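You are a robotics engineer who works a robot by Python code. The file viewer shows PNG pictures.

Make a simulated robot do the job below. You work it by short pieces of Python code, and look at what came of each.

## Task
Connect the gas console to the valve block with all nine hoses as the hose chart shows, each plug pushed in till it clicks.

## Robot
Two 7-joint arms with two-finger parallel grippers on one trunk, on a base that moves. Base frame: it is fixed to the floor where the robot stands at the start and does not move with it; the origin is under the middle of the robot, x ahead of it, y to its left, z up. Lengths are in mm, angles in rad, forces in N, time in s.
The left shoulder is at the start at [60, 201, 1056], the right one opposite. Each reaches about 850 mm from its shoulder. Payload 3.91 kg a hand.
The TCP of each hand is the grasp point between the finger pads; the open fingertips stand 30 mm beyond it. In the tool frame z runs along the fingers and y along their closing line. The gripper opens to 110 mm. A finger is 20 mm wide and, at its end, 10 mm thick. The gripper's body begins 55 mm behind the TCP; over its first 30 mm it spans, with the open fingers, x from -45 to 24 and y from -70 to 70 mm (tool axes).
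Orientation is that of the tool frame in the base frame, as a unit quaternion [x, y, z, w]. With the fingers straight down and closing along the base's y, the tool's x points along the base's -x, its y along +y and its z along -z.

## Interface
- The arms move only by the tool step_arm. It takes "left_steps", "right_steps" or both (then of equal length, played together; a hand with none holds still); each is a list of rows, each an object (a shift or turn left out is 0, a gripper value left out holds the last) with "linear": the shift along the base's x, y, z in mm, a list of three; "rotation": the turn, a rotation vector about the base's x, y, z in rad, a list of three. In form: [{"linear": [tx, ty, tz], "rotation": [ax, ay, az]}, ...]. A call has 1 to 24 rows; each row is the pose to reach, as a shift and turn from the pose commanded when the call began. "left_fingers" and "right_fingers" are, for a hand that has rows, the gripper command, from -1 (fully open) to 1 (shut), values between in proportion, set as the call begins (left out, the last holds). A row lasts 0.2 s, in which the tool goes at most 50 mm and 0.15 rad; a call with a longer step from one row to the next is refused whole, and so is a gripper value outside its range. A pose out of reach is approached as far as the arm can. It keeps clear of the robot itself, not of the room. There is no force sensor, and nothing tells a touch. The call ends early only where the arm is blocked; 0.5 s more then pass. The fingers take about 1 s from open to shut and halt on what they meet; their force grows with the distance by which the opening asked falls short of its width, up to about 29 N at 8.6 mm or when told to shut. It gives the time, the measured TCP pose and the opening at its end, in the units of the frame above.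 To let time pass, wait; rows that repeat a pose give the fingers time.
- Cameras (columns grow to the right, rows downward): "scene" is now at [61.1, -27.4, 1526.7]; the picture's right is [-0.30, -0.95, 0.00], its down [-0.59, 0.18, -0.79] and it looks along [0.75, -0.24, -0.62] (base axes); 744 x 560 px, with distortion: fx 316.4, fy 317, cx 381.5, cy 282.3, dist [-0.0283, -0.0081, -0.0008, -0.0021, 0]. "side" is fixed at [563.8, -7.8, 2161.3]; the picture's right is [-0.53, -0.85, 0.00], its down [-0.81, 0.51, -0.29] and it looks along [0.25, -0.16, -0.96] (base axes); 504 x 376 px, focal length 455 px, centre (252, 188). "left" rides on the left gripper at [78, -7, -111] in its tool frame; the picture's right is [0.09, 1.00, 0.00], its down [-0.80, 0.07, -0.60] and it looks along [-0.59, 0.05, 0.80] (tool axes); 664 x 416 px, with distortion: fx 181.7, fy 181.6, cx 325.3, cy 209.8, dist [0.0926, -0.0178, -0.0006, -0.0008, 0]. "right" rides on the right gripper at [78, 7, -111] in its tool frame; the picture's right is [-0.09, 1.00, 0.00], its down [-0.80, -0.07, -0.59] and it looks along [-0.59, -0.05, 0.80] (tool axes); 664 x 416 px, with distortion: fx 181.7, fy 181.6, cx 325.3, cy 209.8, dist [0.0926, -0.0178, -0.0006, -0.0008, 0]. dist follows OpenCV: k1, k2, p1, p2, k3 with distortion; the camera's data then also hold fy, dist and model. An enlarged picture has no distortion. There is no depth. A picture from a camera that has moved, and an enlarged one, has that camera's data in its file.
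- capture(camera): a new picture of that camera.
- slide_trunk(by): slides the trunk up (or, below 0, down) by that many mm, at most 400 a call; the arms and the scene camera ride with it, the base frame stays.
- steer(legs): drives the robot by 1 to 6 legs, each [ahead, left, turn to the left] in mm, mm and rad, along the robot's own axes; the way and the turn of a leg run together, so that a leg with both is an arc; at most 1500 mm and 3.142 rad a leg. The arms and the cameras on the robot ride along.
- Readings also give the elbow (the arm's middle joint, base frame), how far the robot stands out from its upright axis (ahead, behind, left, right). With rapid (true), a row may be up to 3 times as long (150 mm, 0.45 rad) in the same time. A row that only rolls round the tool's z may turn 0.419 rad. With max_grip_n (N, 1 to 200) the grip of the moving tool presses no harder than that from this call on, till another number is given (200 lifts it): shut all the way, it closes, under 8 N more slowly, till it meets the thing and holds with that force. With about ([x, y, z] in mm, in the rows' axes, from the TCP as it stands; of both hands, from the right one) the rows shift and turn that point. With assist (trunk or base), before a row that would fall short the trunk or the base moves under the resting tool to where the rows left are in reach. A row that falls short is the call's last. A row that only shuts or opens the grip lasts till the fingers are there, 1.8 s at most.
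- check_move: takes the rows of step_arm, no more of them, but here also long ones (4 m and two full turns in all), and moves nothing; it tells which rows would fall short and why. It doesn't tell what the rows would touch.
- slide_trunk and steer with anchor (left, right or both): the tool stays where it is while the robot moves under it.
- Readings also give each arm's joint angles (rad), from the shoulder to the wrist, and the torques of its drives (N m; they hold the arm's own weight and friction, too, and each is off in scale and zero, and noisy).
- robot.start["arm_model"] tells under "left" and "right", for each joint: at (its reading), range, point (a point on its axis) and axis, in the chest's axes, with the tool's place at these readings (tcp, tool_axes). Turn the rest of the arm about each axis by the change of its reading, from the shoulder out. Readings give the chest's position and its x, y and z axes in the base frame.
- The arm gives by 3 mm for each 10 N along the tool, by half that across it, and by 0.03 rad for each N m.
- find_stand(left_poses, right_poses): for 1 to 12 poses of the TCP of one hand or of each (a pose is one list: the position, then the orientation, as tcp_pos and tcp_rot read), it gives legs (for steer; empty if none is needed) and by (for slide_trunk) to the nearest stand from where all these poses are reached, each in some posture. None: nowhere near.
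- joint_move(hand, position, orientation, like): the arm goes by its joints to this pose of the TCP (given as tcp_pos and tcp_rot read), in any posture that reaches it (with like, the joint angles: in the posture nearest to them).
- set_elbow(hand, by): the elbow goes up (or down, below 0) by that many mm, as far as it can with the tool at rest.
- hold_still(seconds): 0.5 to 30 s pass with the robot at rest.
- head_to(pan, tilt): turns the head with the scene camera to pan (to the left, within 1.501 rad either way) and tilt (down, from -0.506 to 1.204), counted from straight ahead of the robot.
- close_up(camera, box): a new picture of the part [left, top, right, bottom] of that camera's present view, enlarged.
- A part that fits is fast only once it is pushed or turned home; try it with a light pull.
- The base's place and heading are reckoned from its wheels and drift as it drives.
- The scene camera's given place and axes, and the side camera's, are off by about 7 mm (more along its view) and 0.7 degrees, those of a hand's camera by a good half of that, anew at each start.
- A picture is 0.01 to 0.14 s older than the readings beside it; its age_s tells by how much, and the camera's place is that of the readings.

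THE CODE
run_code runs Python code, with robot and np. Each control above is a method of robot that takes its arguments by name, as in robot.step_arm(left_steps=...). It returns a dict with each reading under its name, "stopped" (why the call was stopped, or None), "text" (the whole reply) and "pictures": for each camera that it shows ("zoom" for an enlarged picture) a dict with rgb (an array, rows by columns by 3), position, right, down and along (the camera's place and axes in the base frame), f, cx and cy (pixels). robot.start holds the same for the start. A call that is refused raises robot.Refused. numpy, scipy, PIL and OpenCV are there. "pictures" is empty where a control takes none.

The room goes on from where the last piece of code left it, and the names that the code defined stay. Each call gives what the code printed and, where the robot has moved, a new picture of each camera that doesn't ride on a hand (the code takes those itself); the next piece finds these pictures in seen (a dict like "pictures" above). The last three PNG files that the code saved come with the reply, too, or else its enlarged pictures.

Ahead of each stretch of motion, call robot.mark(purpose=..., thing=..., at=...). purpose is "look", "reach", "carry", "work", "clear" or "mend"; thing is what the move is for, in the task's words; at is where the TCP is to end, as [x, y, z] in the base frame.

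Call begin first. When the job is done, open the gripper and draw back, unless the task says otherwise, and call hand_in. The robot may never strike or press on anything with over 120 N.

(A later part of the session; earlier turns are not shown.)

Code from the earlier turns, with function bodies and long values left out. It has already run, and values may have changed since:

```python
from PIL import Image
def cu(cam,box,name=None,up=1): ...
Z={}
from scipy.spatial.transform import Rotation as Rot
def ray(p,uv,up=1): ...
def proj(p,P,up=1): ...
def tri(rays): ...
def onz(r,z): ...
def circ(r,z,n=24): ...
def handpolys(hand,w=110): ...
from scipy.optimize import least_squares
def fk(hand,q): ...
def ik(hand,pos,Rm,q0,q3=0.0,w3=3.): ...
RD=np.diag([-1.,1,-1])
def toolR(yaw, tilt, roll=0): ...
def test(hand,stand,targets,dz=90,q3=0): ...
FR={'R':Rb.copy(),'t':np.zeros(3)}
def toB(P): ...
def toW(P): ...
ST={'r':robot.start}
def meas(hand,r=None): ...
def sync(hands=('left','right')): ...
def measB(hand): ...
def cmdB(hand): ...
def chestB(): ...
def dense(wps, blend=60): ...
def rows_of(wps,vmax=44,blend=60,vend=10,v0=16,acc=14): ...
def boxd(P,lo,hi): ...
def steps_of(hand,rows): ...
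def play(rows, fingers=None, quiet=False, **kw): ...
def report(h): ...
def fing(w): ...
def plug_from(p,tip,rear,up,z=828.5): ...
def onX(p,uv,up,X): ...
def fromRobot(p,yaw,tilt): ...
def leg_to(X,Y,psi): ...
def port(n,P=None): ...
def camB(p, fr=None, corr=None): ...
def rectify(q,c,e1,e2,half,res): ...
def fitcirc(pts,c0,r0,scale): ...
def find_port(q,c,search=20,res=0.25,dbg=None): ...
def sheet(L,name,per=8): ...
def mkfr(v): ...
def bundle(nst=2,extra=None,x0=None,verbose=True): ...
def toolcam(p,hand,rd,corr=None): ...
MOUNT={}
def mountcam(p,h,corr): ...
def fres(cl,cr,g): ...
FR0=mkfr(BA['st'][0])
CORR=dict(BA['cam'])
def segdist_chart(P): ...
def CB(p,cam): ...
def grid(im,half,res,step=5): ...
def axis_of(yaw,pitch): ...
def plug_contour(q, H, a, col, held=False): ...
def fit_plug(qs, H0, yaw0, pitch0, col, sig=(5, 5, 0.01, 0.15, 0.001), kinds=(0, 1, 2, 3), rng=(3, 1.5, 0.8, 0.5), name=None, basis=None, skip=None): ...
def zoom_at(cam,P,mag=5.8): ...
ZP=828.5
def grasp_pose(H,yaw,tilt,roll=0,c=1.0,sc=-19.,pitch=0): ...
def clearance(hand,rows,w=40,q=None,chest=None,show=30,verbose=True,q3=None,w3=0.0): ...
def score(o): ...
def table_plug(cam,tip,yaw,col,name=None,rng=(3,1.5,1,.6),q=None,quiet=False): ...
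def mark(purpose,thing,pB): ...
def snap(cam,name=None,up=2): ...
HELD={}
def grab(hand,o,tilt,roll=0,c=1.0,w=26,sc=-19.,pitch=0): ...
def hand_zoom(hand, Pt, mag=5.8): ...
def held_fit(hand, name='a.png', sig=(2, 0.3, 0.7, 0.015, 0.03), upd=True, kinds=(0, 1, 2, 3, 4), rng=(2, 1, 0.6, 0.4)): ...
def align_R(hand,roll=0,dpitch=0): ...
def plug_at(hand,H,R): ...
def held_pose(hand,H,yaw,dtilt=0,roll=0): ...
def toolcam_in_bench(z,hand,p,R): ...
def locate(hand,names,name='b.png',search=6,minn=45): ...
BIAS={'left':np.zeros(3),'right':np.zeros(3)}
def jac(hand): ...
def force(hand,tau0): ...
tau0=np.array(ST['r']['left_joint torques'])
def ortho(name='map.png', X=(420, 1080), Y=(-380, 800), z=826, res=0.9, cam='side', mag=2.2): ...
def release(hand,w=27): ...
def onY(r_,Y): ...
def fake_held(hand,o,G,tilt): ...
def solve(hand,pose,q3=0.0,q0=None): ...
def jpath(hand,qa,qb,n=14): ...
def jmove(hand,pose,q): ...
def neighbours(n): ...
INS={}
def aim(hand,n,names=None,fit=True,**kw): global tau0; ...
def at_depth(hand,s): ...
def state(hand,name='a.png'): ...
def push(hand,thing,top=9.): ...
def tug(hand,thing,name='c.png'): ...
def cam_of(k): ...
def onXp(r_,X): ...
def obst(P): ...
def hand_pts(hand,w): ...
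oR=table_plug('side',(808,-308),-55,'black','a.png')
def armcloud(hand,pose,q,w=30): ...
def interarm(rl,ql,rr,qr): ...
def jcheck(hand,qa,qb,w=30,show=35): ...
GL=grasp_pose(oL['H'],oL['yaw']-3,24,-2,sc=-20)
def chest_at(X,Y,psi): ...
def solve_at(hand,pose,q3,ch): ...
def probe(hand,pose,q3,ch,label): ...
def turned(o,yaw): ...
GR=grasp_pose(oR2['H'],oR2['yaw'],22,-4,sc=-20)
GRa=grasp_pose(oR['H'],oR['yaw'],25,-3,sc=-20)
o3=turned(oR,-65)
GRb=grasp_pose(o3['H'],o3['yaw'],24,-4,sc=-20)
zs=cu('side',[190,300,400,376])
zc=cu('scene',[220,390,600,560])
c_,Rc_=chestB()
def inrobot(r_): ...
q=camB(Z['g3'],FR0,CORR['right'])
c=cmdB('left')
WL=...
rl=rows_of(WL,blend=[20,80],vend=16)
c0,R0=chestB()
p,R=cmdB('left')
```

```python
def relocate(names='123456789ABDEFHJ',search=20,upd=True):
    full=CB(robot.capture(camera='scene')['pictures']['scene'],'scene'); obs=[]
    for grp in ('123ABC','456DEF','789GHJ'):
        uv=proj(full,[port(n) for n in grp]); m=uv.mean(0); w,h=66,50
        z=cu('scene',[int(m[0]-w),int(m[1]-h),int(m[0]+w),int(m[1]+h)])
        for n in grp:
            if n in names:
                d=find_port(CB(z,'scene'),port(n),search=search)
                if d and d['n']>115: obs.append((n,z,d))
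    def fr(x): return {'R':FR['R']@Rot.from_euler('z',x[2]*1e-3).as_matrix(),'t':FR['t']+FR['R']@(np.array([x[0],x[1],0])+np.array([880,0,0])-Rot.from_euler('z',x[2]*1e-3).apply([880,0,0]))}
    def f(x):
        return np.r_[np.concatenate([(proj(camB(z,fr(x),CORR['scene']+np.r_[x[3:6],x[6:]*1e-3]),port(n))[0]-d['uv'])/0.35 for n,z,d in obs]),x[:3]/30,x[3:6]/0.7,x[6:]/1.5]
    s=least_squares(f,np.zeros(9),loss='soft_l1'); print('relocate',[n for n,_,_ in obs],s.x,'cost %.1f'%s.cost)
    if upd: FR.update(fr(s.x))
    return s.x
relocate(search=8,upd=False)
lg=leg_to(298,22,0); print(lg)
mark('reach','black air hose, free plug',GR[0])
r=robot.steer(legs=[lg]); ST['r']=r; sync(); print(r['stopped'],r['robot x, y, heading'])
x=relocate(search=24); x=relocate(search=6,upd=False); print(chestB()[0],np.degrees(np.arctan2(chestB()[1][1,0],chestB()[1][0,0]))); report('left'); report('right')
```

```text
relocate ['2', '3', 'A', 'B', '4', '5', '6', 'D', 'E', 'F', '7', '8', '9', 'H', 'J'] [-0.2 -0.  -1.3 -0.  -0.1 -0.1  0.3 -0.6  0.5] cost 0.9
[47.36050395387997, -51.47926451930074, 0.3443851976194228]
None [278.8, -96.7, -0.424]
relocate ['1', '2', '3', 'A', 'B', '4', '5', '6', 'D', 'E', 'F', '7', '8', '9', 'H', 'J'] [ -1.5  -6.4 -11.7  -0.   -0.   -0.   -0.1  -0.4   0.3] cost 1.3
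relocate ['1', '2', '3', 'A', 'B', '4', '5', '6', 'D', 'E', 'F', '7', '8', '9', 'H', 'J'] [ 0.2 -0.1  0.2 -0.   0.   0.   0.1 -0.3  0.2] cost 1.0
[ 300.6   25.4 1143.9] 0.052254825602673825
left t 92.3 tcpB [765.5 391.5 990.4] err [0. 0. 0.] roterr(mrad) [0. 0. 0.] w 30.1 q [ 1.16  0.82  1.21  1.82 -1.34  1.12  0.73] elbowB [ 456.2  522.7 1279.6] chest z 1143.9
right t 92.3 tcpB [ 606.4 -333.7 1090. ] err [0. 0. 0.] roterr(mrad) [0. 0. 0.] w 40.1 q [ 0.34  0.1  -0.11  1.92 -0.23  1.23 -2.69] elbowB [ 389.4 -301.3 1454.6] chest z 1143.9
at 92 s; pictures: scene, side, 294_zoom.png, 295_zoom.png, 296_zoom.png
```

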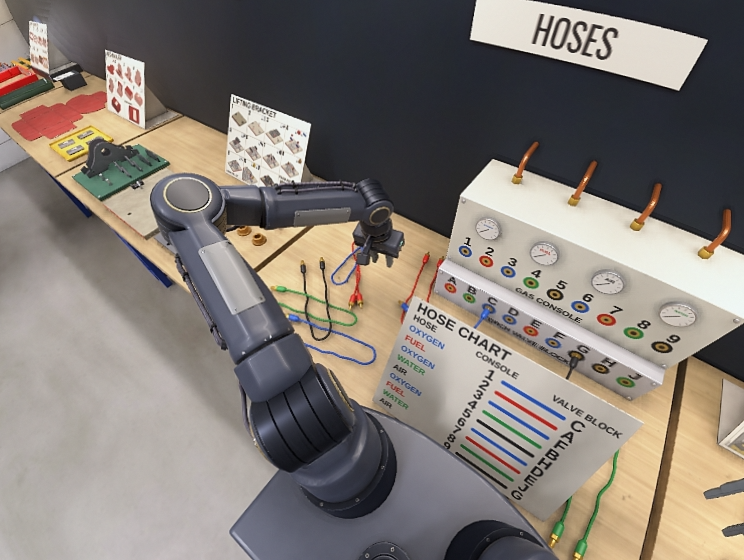

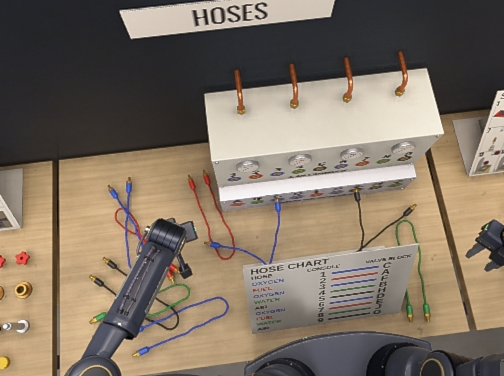

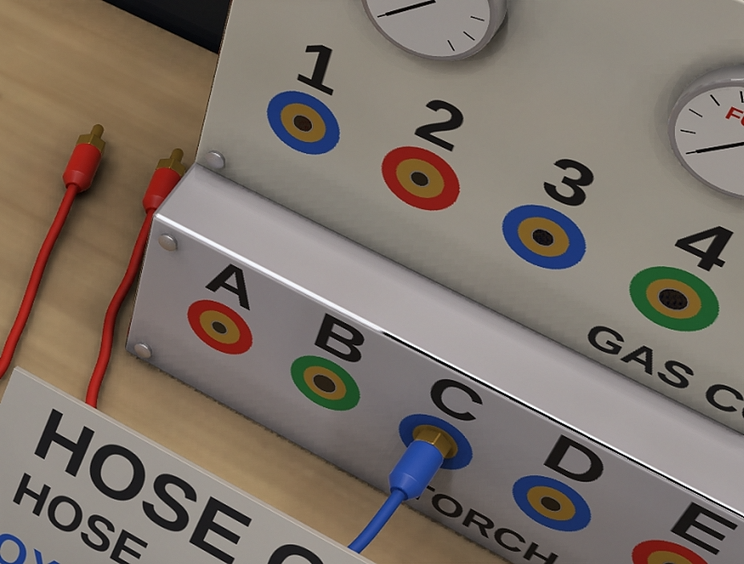

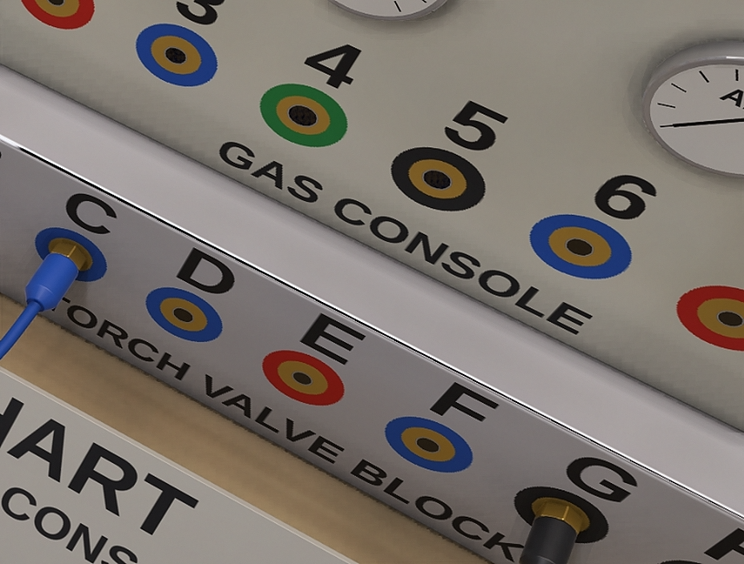

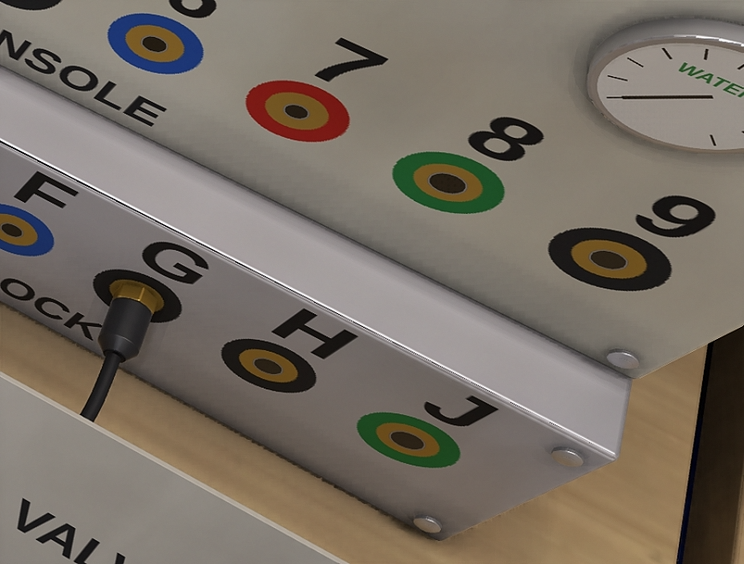

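```python
BIAS['left']=np.zeros(3)
oR=table_plug('side',oR['tip'],oR['yaw'],'black','a.png')
oR2=turned(oR,-63); GR=grasp_pose(oR2['H'],oR2['yaw'],24,-3,sc=-20); preR=(GR[0]+[0,-3,55],GR[1])
via=(np.array([775,-345,975.]),toolR(-60,18,-3)); qa=np.array(ST['r']['right_joint angles'])
qp,e=solve_at('right',via,0.45,chestB()); print(np.round(qp,2).tolist(),e); jcheck('right',qa,qp,show=60)
qs=clearance('right',rows_of([via,preR])+rows_of([preR,GR]),30,q=qp,show=45)
fake_held('right',oR2,GR,24); P=port('9')
W=[GR,(GR[0]+[6,-10,75],GR[1]),held_pose('right',(848,-268,990),-20,0,10),held_pose('right',P-[24,0,0],0,0,13),held_pose('right',P,0,0,13)]
qs=clearance('right',rows_of(W),16,q=qs[-1],show=30)
```

```text
side black tip [ 805.5 -304.9  828.5] yaw -55.9 [{0: (20, -0.09), 1: (14, 0.04), 2: (19, -0.04), 3: (4, -0.34)}]
[0.57, 0.62, 0.45, 1.78, -1.21, 0.93, 1.65] 1.6184839802703353e-12
joint path {'cam-chart': (56, 22)}
[[ 605.7  618.5  634.5  653.4  674.8  698.3  723.2  749.   775. ]
 [-334.5 -346.1 -355.8 -362.9 -366.7 -367.  -363.4 -356.  -345. ]
 [1089.9 1074.4 1059.4 1044.7 1030.  1015.5 1001.2  987.5  975. ]]
9 rows; {'fing-table': (1, 8), 'body-valve': (21, 7), 'fore-chart': (28, 8)} | q_end [ 0.35  0.98  0.29  1.78 -1.61  0.92  2.25] elbow [ 624.  -329.7 1287.3] min|q6| 0.92 max dq 0.16
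13 rows; {'fing-console': (7, 12), 'fing-table': (17, 0), 'body-console': (10, 12), 'body-gauge': (10, 12), 'body-valve': (20, 0)} | q_end [ 0.78  0.78  0.9   1.63 -1.03  0.73  0.51] elbow [ 527.4 -416.1 1312.7] min|q6| 0.61 max dq 0.22
at 92 s; pictures: a.png
```

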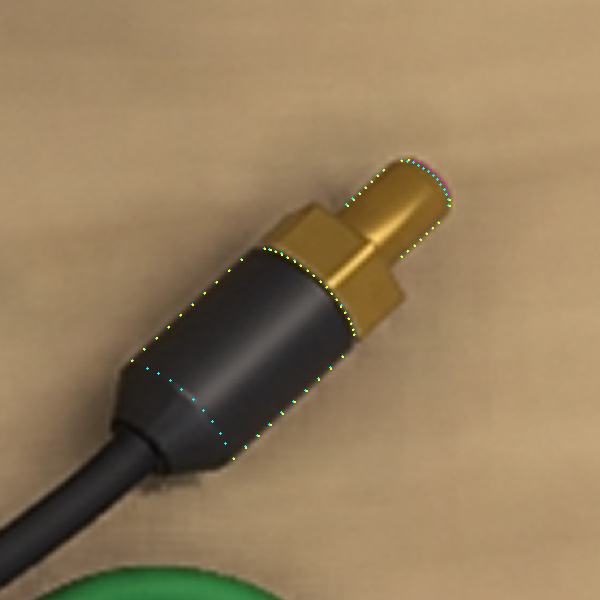

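```python
mark('reach','black air hose, free plug',GR[0])
r=robot.head_to(pan=0.3,tilt=0.95); ST['r']=r
r=jmove('right',via,qp)
r=play({'right':rows_of([via,preR])},fingers={'right':fing(28)})
o=table_plug('right',oR['tip'],oR['yaw'],'black','a.png'); q=snap('right')
pt,Rt=locate('right','DEFHJ789')
```

```text
right t 98.7 tcpB [ 775.7 -344.4  975.5] err [0.7 0.6 0.5] roterr(mrad) [3.7 4.6 3.2] w 40.1 q [ 0.52  0.6   0.39  1.79 -1.17  0.9   1.62] elbowB [ 523.6 -363.9 1374. ] chest z 1143.5
right t 100.1 tcpB [ 782.8 -272.4  907.8] err [-1.1 -0.9 -1.1] roterr(mrad) [-5.2  3.1 -0.2] w 28.3 q [ 0.29  0.83  0.28  1.83 -1.45  0.93  2.14] elbowB [ 598.6 -323.1 1335.8] chest z 1143.9
right black tip [ 806.2 -306.   828.5] yaw -55.9 [{0: (18, -0.04), 1: (11, -0.04), 2: (19, -0.02), 3: (12, -0.14)}]
locate [('H', 144, 0.3), ('J', 144, 0.5), ('9', 81, 0.4)] true-cmd [-1.8  1.   0.  -4.1  4.5 -0.9] sd [0.3 0.4 0.4 4.  4.3 6. ]
at 100 s; pictures: scene, side, a.png, right.png, b.png
```

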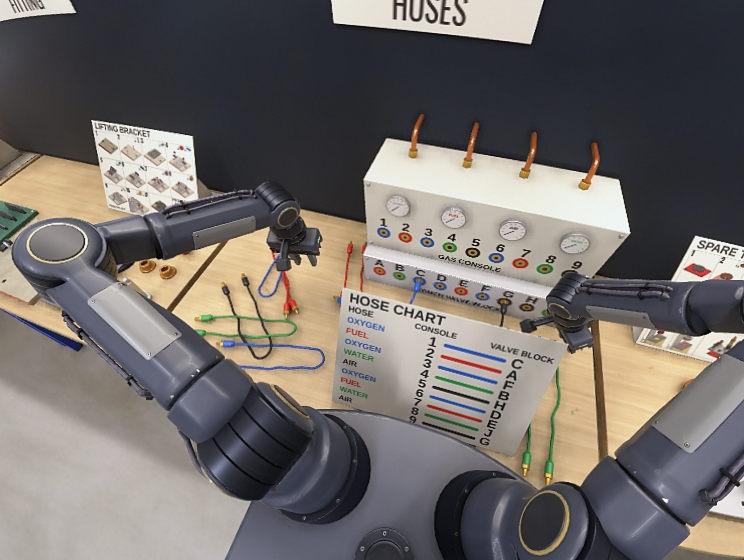

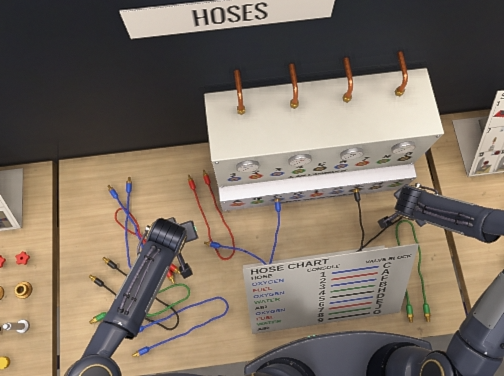

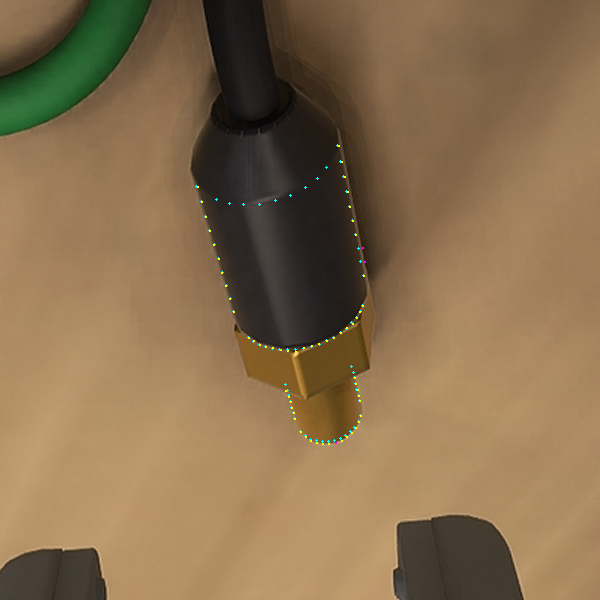

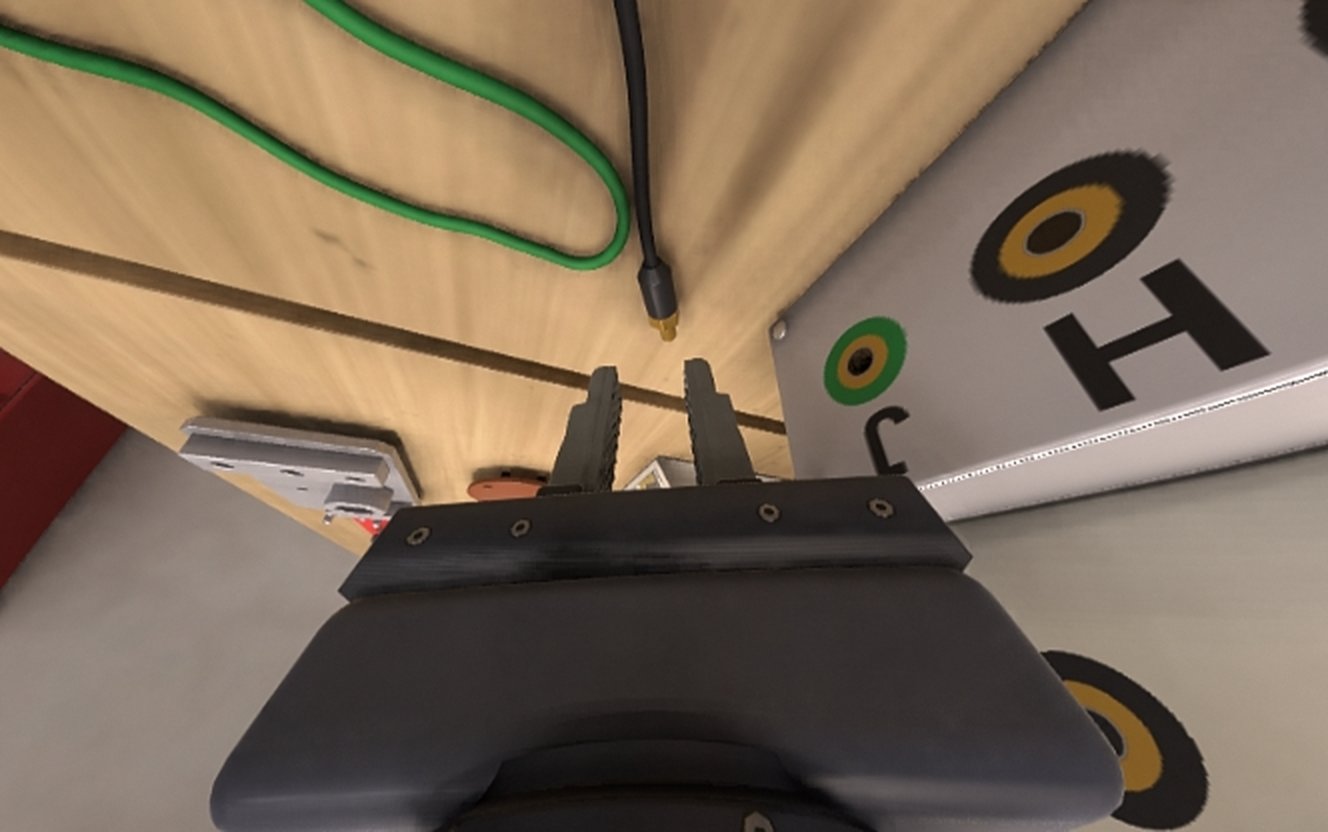

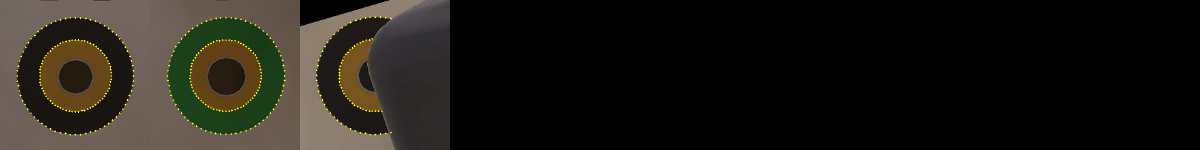

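```python
grab('right',turned(o,-62),24,-3,w=25,sc=-20)
f=held_fit('right','a.png')
```

```text
down err [-0.9  2.4 -1.4]
right t 102.3 tcpB [ 783.5 -267.1  853. ] err [-0.9  2.6 -0.9] roterr(mrad) [-2.6  4.3 -4.6] w 16.1 q [ 0.29  0.97  0.21  1.79 -1.58  0.86  2.25] elbowB [ 627.6 -316.2 1295.9] chest z 1143.8
held: dH [-3.4  0.2  1.5] dtip [-3.4  0.3  1.3] yaw 0.5 pitch -0.9 [{0: (19, -0.11), 1: (3, -0.1), 2: (18, 0.01), 3: (13, -0.03), 4: (6, 0.14)}]
at 102 s; pictures: scene, side, a.png
```

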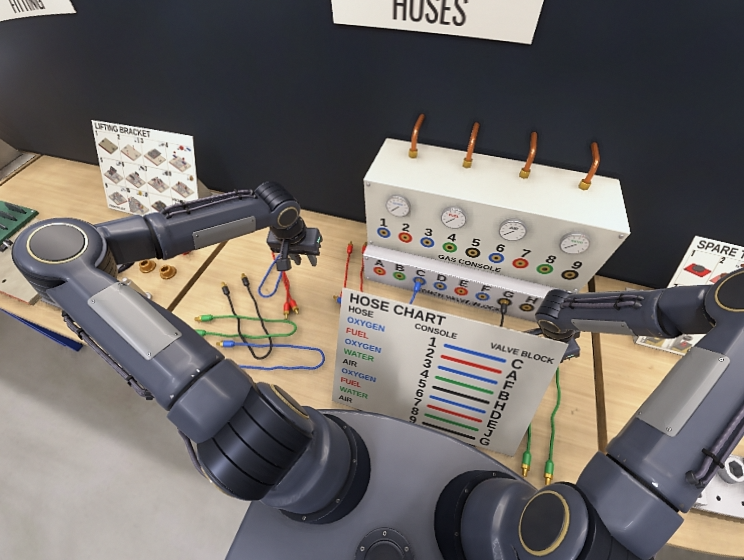

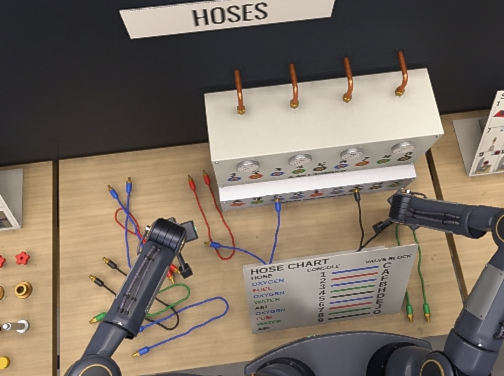

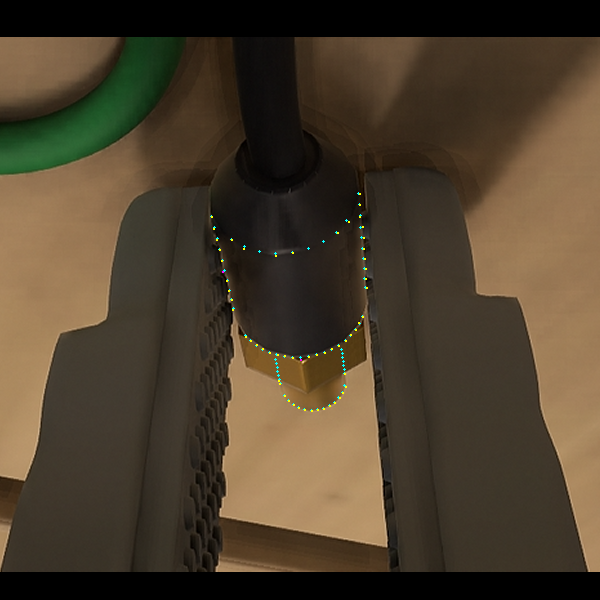

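```python
HELD['right']['H0']=HELD['right']['H0']+toolR(0,24).T@np.array([-2,0,0.6])
KW=dict(kinds=(1,2,3,4),sig=(2,.3,.45,.015,.03))
f=held_fit('right','a.png',**KW)
c=cmdB('right'); P=port('9'); pre=plug_at('right',P-[24,0,0],align_R('right',13))
W=[c,(c[0]+[6,-8,75],c[1]),held_pose('right',(848,-266,990),-20,0,10),pre]
rows=rows_of(W,blend=[35,25],vmax=38,vend=8); qs=clearance('right',rows[1:],16)
mark('carry','black air hose to console port 9',pre[0])
r=play({'right':rows})
aim('right','9',**KW); q=snap('right')
```

```text
held: dH [ 0.3  0.1 -0. ] dtip [ 0.3  0.2 -0.2] yaw 0.5 pitch -0.7 [{1: (3, -0.05), 2: (18, 0.02), 3: (13, -0.02), 4: (5, 0.09)}]
13 rows; {'fing-console': (29, 12), 'fing-valve': (30, 4), 'body-gauge': (23, 12), 'body-valve': (27, 0)} | q_end [ 0.79  0.7   0.84  1.73 -0.99  0.64  0.53] elbow [ 511.4 -410.  1334.5] min|q6| 0.57 max dq 0.19
right t 105.6 tcpB [ 847.9 -243.6 1019.3] err [-1.  -0.2  1. ] roterr(mrad) [ 2.5 -1.9  3.9] w 16.1 q [ 0.78  0.68  0.81  1.74 -0.95  0.62  0.5 ] elbowB [ 509.5 -405.6 1340. ] chest z 1144.0
held: dH [-0.1  0.   0.2] dtip [-0.1  0.   0.1] yaw 0.0 pitch -0.3 [{1: (2, -0.07), 2: (16, -0.01), 3: (13, -0.01)}]
locate [('5', 144, 0.1), ('6', 144, 0.1), ('7', 144, 0.3), ('8', 144, 0.4), ('9', 64, 1.1), ('F', 144, 0.1), ('G', 111, 0.1), ('H', 97, 0.3), ('J', 144, 0.5)] true-cmd [-2.7 -0.7  0.8  2.1 -2.7 -2.2] sd [0.2 0.1 0.1 0.8 1.6 1.1]
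tip-port [-13.1  -1.    1.1] axis [1.0, -0.011, 0.007]
at 106 s; pictures: scene, side, a.png, b.png, right.png
```

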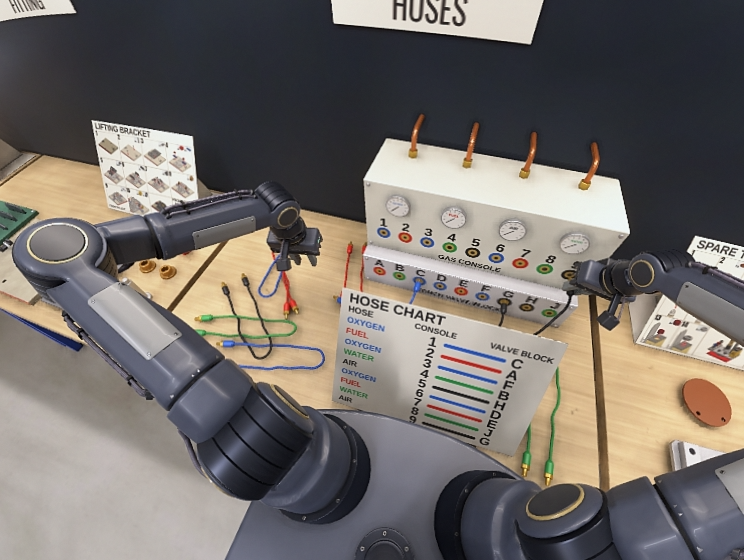

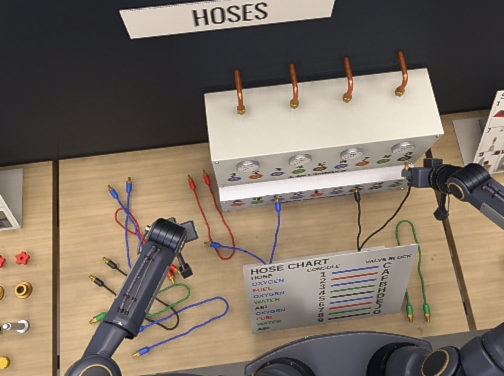

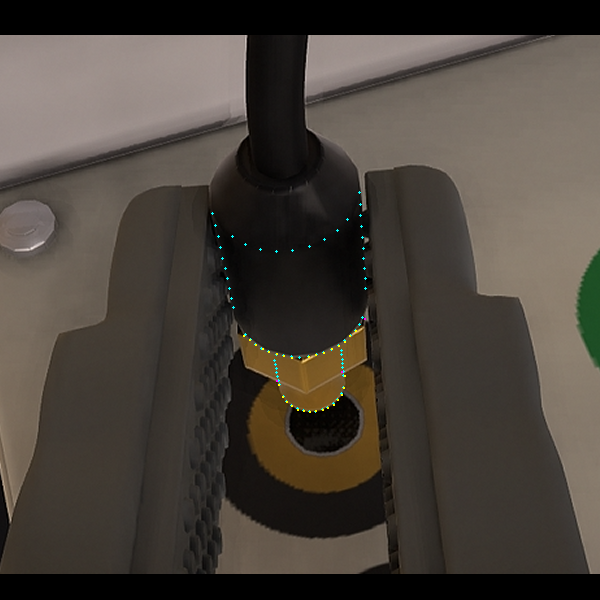

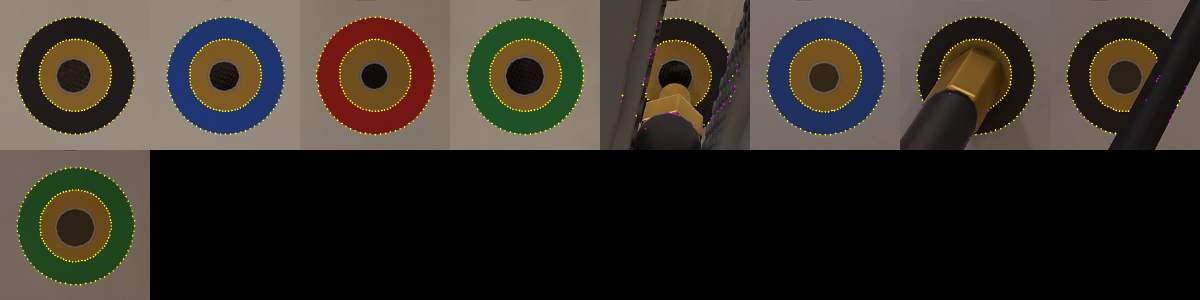

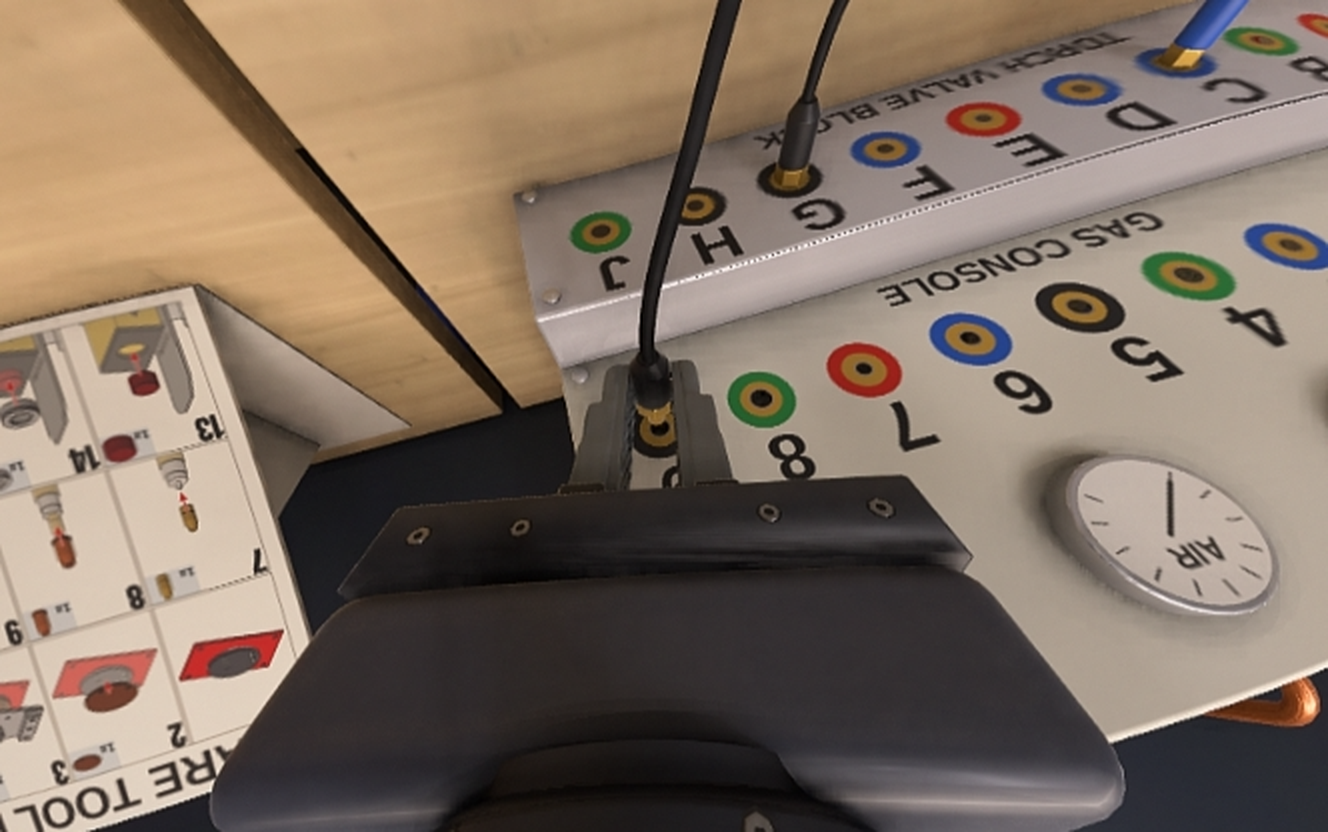

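```python
def state(hand,name='a.png'):
    n=INS[hand]['n']
    f=held_fit(hand,upd=False,kinds=(2,4) if hand=='right' else (0,2,4),name=name,sig=(4,.3,.5,.015,.04),rng=(3,1.5,.8,.4)); p2,R2=locate(hand,[x for x in neighbours(n) if x!=str(n)],name=None,search=12)
    Rn=toolR(0,HELD[hand]['tilt']); H=p2+R2@Rn.T@f['H']; e=H-port(n)
    v=H-(p2+R2@MOUNT[hand][0]); depth=e[0]-e[2]*v[0]/v[2]
    print('H-port',e,'depth along view %.2f'%depth,'F',force(hand,tau0)); return depth
d=push('right','black plug into port 9')
if d>-0.3: d2=tug('right','black plug in port 9')
```

```text
err [-8.5 -0.6  2.1]
held: dH [ 0.5 -0.   0. ] dtip [ 0.5 -0.  -0. ] yaw 0.1 pitch -0.2 [{2: (13, 0.02)}]
locate [('5', 141, 0.2), ('6', 144, 0.1), ('7', 144, 0.3), ('8', 144, 0.2)] true-cmd [-9.9 -0.4 -0.3 -3.1  0.   0.1] sd [0.8 0.3 0.5 2.  6.  3. ]
H-port [ 2.3  0.3 -1.3] depth along view 0.28 F [16.  -0.6  0.1]
err [ 5.   0.6 -0.2]
held: dH [-0.1  0.  -0.1] dtip [-0.1  0.  -0.2] yaw -0.0 pitch -0.4 [{2: (6, 0.01)}]
locate [('5', 144, 0.2), ('6', 144, 0.1), ('7', 144, 0.4), ('8', 144, 0.2), ('F', 106, 0.3), ('G', 101, 0.4), ('H', 122, 0.5), ('J', 124, 0.2)] true-cmd [ 2.5 -0.3 -0.2 -2.1 -5.2 -5.9] sd [0.2 0.1 0.1 0.8 1.4 1. ]
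H-port [ 1.6  0.3 -1.2] depth along view -0.28 F [-9.1  0.9  2.6]
at 109 s; pictures: scene, side, a.png, c.png
```

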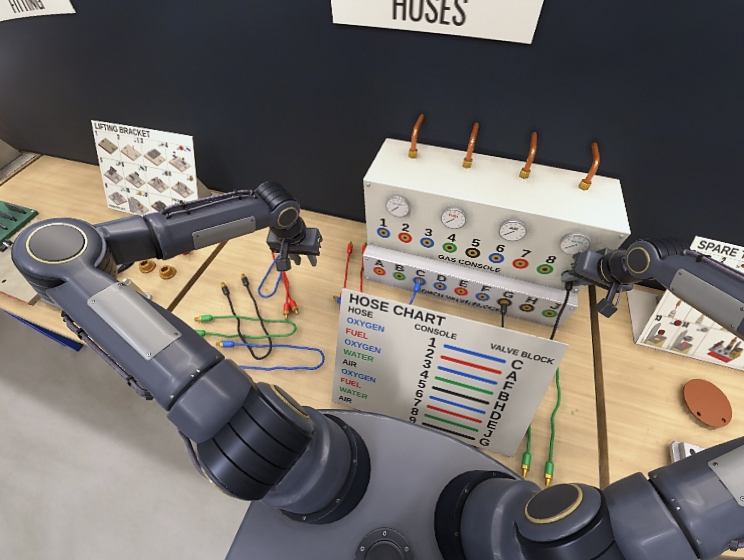

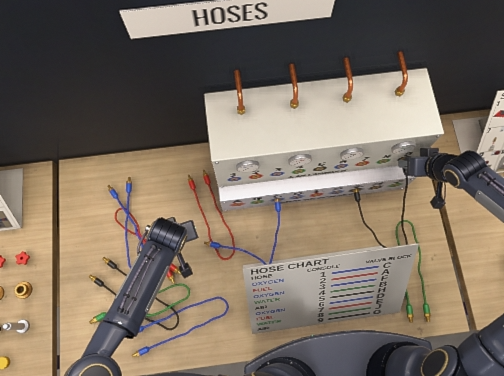

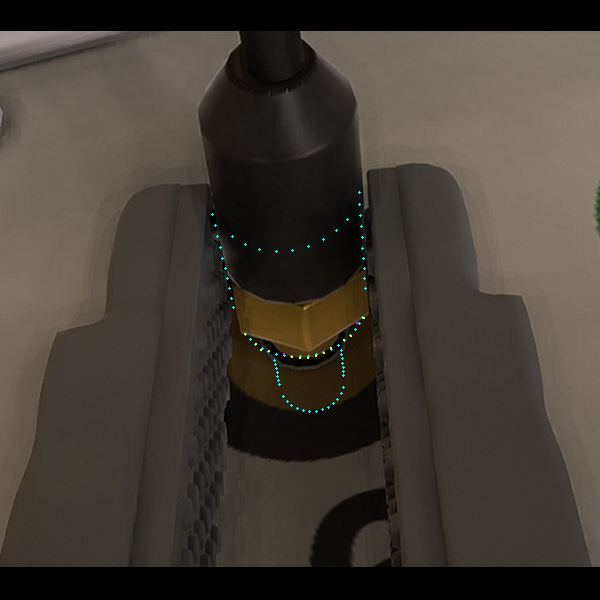

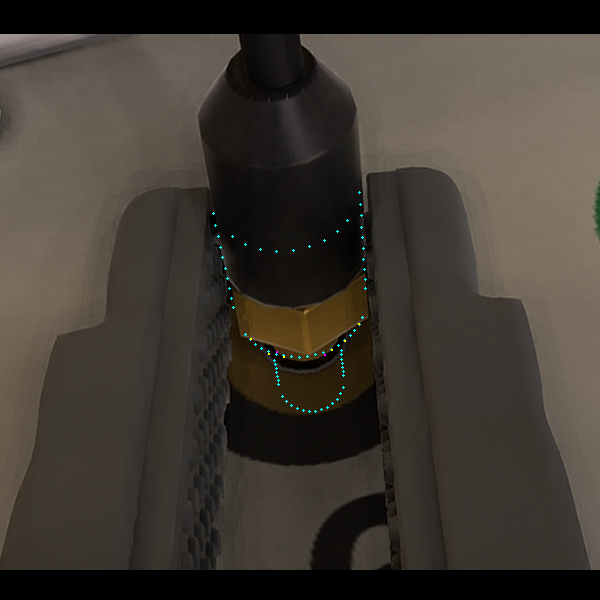

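```python
P=port('9')
qs_=zoom_at('side',P-[20,0,0],6); qc_=zoom_at('scene',P-[20,0,0],6)
def crop(q,P,half_mm,size=600):
    c=proj(q,P)[0]; m=half_mm*q['f']/((np.array(P)-q['position'])@q['along'])
    return np.array(Image.fromarray(q['rgb']).transform((size,size),Image.EXTENT,(c[0]-m,c[1]-m,c[0]+m,c[1]+m),Image.BICUBIC))
Image.fromarray(np.hstack([crop(qs_,P-[20,0,0],50),crop(qc_,P-[20,0,0],50)])).save('b.png')
p2,R2=locate('right','5678FGHJ',name=None,search=12)
z,qt=hand_zoom('right',HELD['right']['H']-12*HELD['right']['a']); qh=toolcam_in_bench(z,'right',p2,R2)
best=[]
for dx in (-10,-7,-4,-1):
    for pit in (-0.15,0,0.15,0.3):
        o=fit_plug(qh,P+[dx,0,-(14+dx)*0-dx*-np.sin(pit)],0,pit,'black',sig=(3,1,.7,.04,.1),kinds=(0,2,4),rng=(2,1,.5)); best.append((score(o),o))
best.sort(key=lambda t:-t[0])
for sc_,o in best[:4]: print(sc_,o['H']-P,o['yaw'],o['pitch'],o['info'])
o=best[0][1]; o=fit_plug(qh,o['H'],np.radians(o['yaw']),np.radians(o['pitch']),'black',sig=(1,1,.7,.04,.1),kinds=(0,2,4),rng=(.6,),name='a.png')
Image.fromarray(z['rgb']).resize((1328,832),Image.LANCZOS).save('c.png')
print('finger corners',[p2+R2@np.array(v)-P for v in [(10,0,30),(-10,0,30)]])
```

```text
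locate [('5', 144, 0.2), ('6', 144, 0.1), ('7', 144, 0.4), ('8', 144, 0.2), ('F', 106, 0.4), ('G', 103, 0.5), ('H', 122, 0.5), ('J', 124, 0.2)] true-cmd [ 2.5 -0.3 -0.2 -2.1 -5.2 -5.9] sd [0.2 0.1 0.1 0.8 1.4 1. ]
43 [-9.9  0.   0.5] -2.0483160220081924 5.62197458107019 [{0: (19, -0.02), 2: (18, -0.01), 4: (6, 0.0)}]
42 [-9.3  0.2  0.2] -1.7076239258528059 6.037363612798008 [{0: (19, -0.03), 2: (19, -0.02), 4: (4, 0.01)}]
41 [-10.    0.    0.6] -2.0517825605724274 5.698729486275109 [{0: (20, -0.01), 2: (17, -0.01), 4: (4, 0.02)}]
41 [-9.2  0.3  0.2] -1.6962580684797632 5.95894118263027 [{0: (19, -0.04), 2: (18, -0.01), 4: (4, -0.01)}]
finger corners [array([-21.6,   1.9,  -7.8]), array([-3.4,  0. ,  0.2])]
at 109 s; pictures: b.png, a.png, c.png
```

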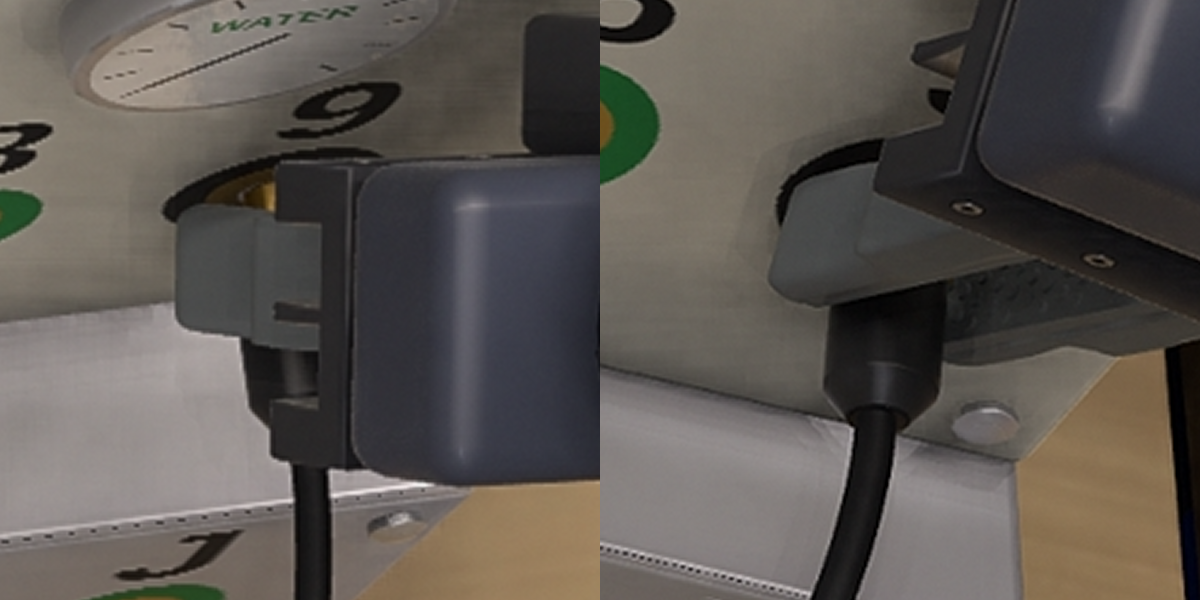

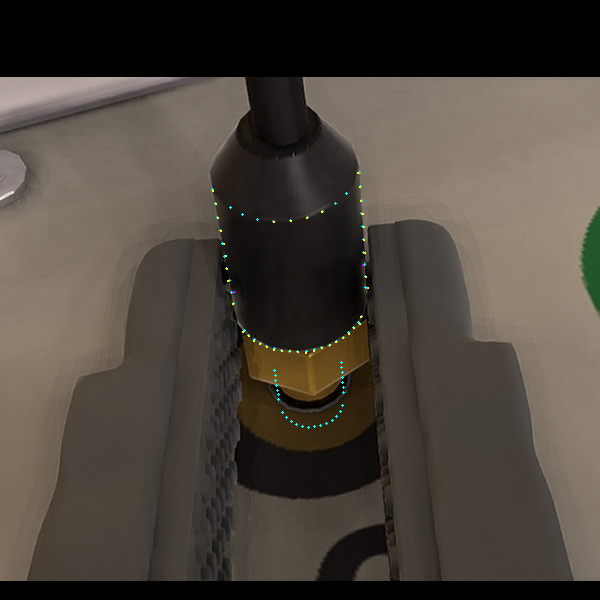

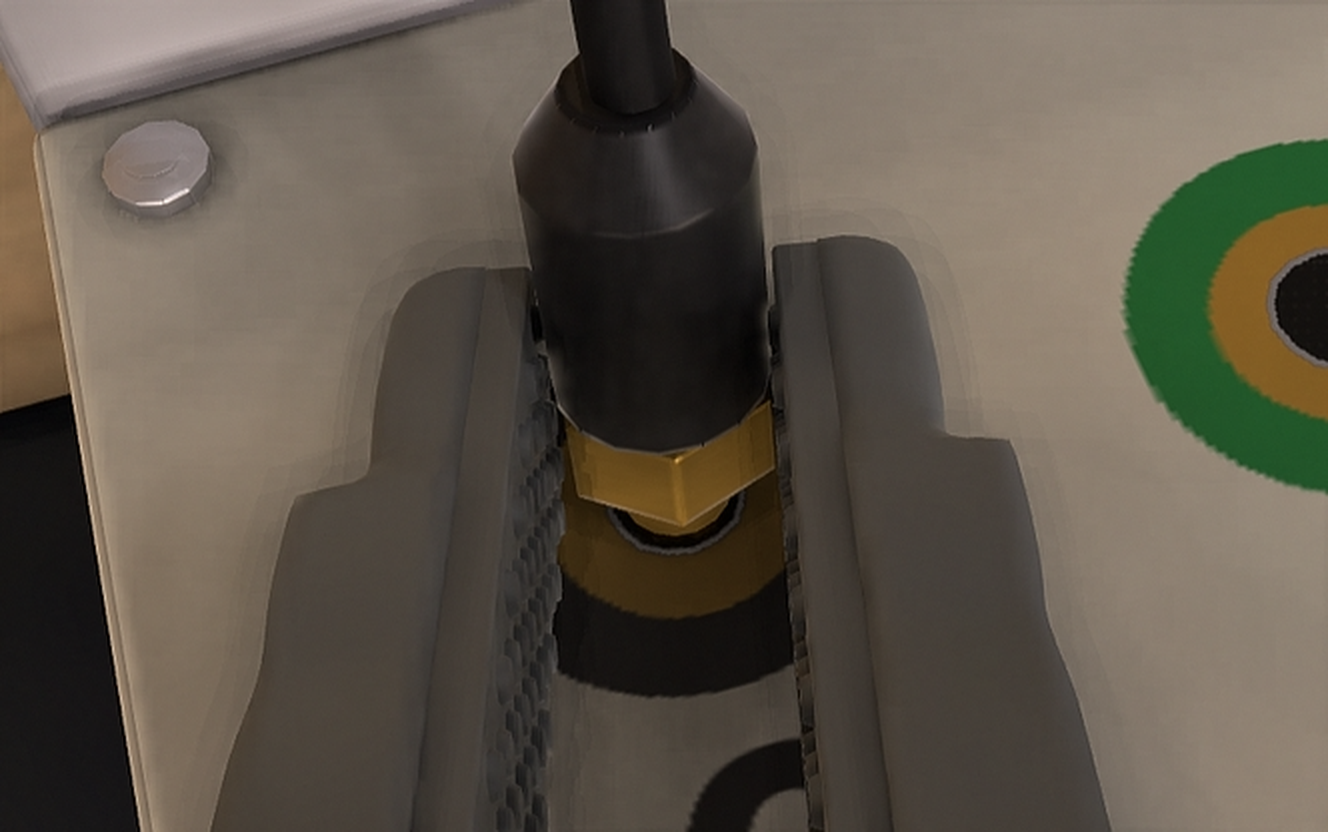

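```python
def grasp_pose(H,yaw,tilt,roll=0,c=1.0,sc=-19.,pitch=0,h=None):
    R=toolR(yaw,tilt,roll); Fp=toolR(yaw,0,roll)@RD; th=np.radians(tilt); ro=np.radians(roll)
    if pitch:
        Rp=Rot.from_rotvec(np.radians(-pitch)*toolR(yaw,0)[:,1]).as_matrix(); R=Rp@R; Fp=Rp@Fp
    if h is None: h=(8.2-c-22*abs(np.sin(ro)))/np.cos(ro)
    off=(-h*np.tan(th)+min(h/np.tan(th),20/np.cos(th)-h*np.tan(th)))/2
    corner=np.array(H)+(sc-off)*Fp[:,0]-h*Fp[:,2]
    return corner-R@np.array([10,0,30.]),R
Hn=P+[-7.8,0.2,-0.9]; an=axis_of(np.radians(-1),np.radians(5.6))
Gt=grasp_pose(Hn,-1,25,13,sc=-20,pitch=5.6,h=10); bias=np.array([-2.7,-0.6,0.3])
print(Gt[0]-p2, Rot.from_matrix(Gt[1]@R2.T).as_rotvec(degrees=True))
c=cmdB('right'); neutral=(p2-bias,c[1]); tgt=(Gt[0]-bias,Gt[1])
rows=rows_of([neutral,tgt],vmax=10,v0=6,vend=4,acc=3); clearance('right',rows,16,show=15)
mark('mend','black plug wedged in port 9: take it further back',tgt[0])
r=play({'right':[neutral,neutral]},fingers={'right':1},max_grip_n=3)
r=play({'right':rows},max_grip_n=3)
p3,R3=locate('right','5678FGHJ',name=None,search=12)
z,qt=hand_zoom('right',HELD['right']['H']-12*HELD['right']['a']); qh=toolcam_in_bench(z,'right',p3,R3)
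RB=8.22
o=fit_plug(qh,Hn,np.radians(-1),np.radians(5.6),'black',sig=(3,1,.5,.04,.06),kinds=(0,2,4),rng=(2,1,.5),name='a.png'); print(o['H']-P,o['yaw'],o['pitch'],o['info'])
```

```text
[-14.8   1.   -5.9] [ 0.1 -6.1 -0.9]
6 rows; {'fing-console': (2, 0), 'body-console': (7, 0), 'body-gauge': (10, 0)} | q_end [ 0.75  0.68  0.74  1.77 -1.09  0.47  0.62] elbow [ 518.2 -402.4 1340.9] min|q6| 0.47 max dq 0.05
right t 109.4 tcpB [ 877.5 -242.1 1017.5] err [-0.2  0.4  0.7] roterr(mrad) [-4.5  2.5 -4.9] w 17.4 q [ 0.73  0.75  0.81  1.62 -0.96  0.69  0.48] elbowB [ 532.1 -406.1 1324.5] chest z 1144.6
right t 110.9 tcpB [ 865.3 -241.1 1011.8] err [2.4 0.3 0.9] roterr(mrad) [-0.4 -1.4 -0. ] w 18.0 q [ 0.75  0.68  0.74  1.76 -1.08  0.46  0.6 ] elbowB [ 511.8 -402.5 1340.9] chest z 1144.5
locate [('5', 144, 0.2), ('6', 144, 0.2), ('7', 144, 0.3), ('8', 144, 0.3), ('F', 144, 0.3), ('G', 111, 0.3), ('H', 144, 0.4), ('J', 144, 0.1)] true-cmd [-1.2 -0.5  0.8 -0.1 -2.5 -0.3] sd [0.2 0.1 0.1 0.8 1.5 1. ]
[-11.7   0.5  -0.7] -1.7353293364807918 5.988455965692544 [{0: (17, -0.03), 2: (18, 0.01)}]
at 111 s; pictures: scene, side, a.png
```

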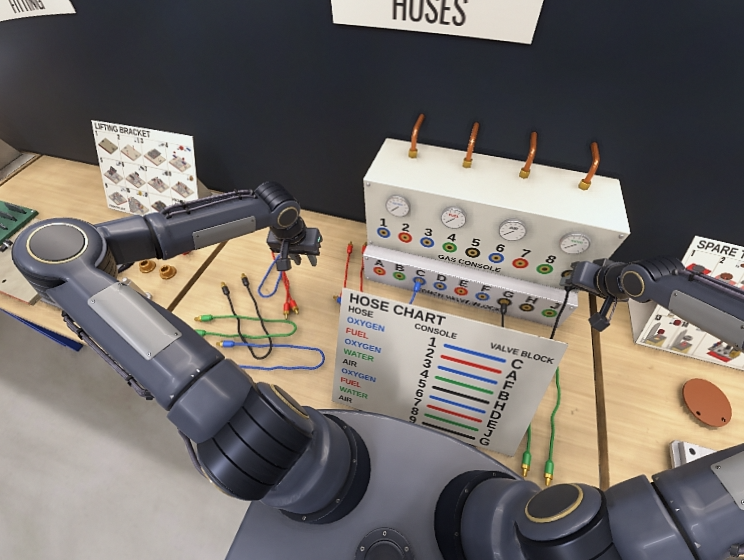

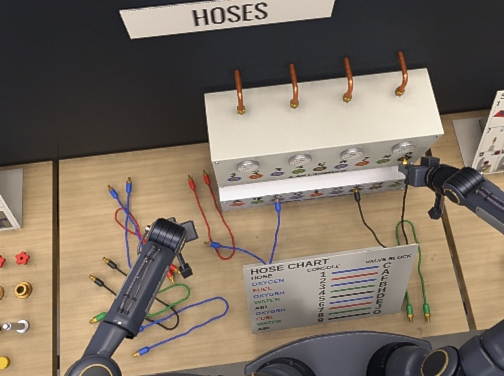

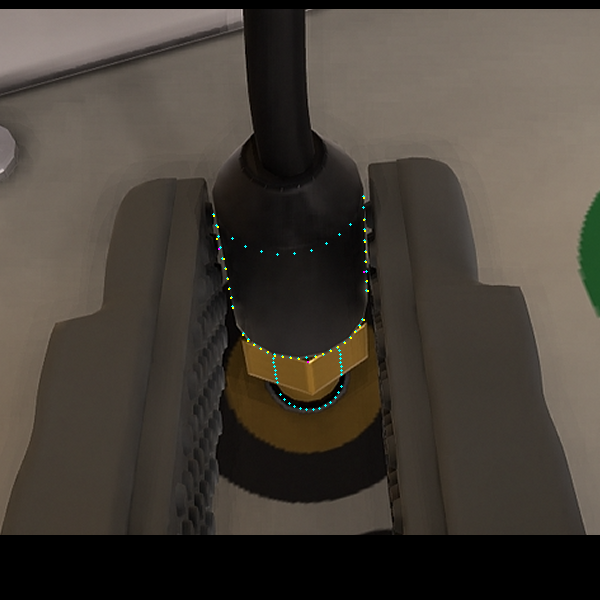

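```python
r=play({'right':[cmdB('right')]*2},fingers={'right':1},max_grip_n=200)
def side_local(P,names,cam='side'):
    # fixed-camera close-up, shifted so that nearby rings fall exactly in place
    q=zoom_at(cam,P,5.0); E=[]
    for n in names:
        u=proj(q,port(n))[0]; Hh,W=q['rgb'].shape[:2]
        if 30<u[0]<W-30 and 20<u[1]<Hh-20:
            d=find_port(q,port(n),search=6)
            if d and d['n']>90: E.append(d['uv']-u)
    if E: e=np.median(E,0); q['cx']+=e[0]; q['cy']+=e[1]
    print(cam,'local shift px',np.round(E,1).tolist()); return q
p3,R3=locate('right','5678FGHJ',name=None,search=12)
z,qt=hand_zoom('right',HELD['right']['H']-8*HELD['right']['a']); qh=toolcam_in_bench(z,'right',p3,R3)
qs_=side_local(P+[-15,40,0],'78J'); qc_=side_local(P+[-15,40,0],'78J','scene')
o=fit_plug([qh,qs_],o['H'],np.radians(-1.5),np.radians(6),'black',sig=(3,1,2,.04,.06),kinds=(0,2,4),rng=(2,1,.5),name='a.png'); print(o['H']-P,o['yaw'],o['pitch'],o['info'])
Image.fromarray(np.hstack([crop(qs_,P-[20,0,0],35),crop(qc_,P-[20,0,0],35)])).save('b.png')
```

```text
right t 111.6 tcpB [ 864.9 -240.9 1011.5] err [1.9 0.6 0.6] roterr(mrad) [-0.3 -6.3  3. ] w 16.8 q [ 0.74  0.68  0.74  1.77 -1.08  0.46  0.61] elbowB [ 515.6 -401.4 1340.2] chest z 1144.5
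locate [('5', 144, 0.2), ('6', 144, 0.2), ('7', 144, 0.4), ('8', 144, 0.3), ('F', 144, 0.3), ('G', 111, 0.3), ('H', 144, 0.4), ('J', 144, 0.1)] true-cmd [-1.7 -0.3  0.5 -1.2 -5.1 -2.2] sd [0.2 0.1 0.1 0.8 1.5 1. ]
side local shift px [[0.0, -0.0], [-0.1, -0.0], [0.1, -0.1]]
scene local shift px [[0.9, -0.2], [0.8, -0.3], [1.0, -0.1]]
[-9.9  0.3 -3.3] -3.3895413974005697 -1.496924921325341 [{0: (14, -0.05), 2: (16, -0.03)}, {0: (2, -0.09), 2: (12, 0.03)}]
at 112 s; pictures: scene, side, a.png, b.png
```

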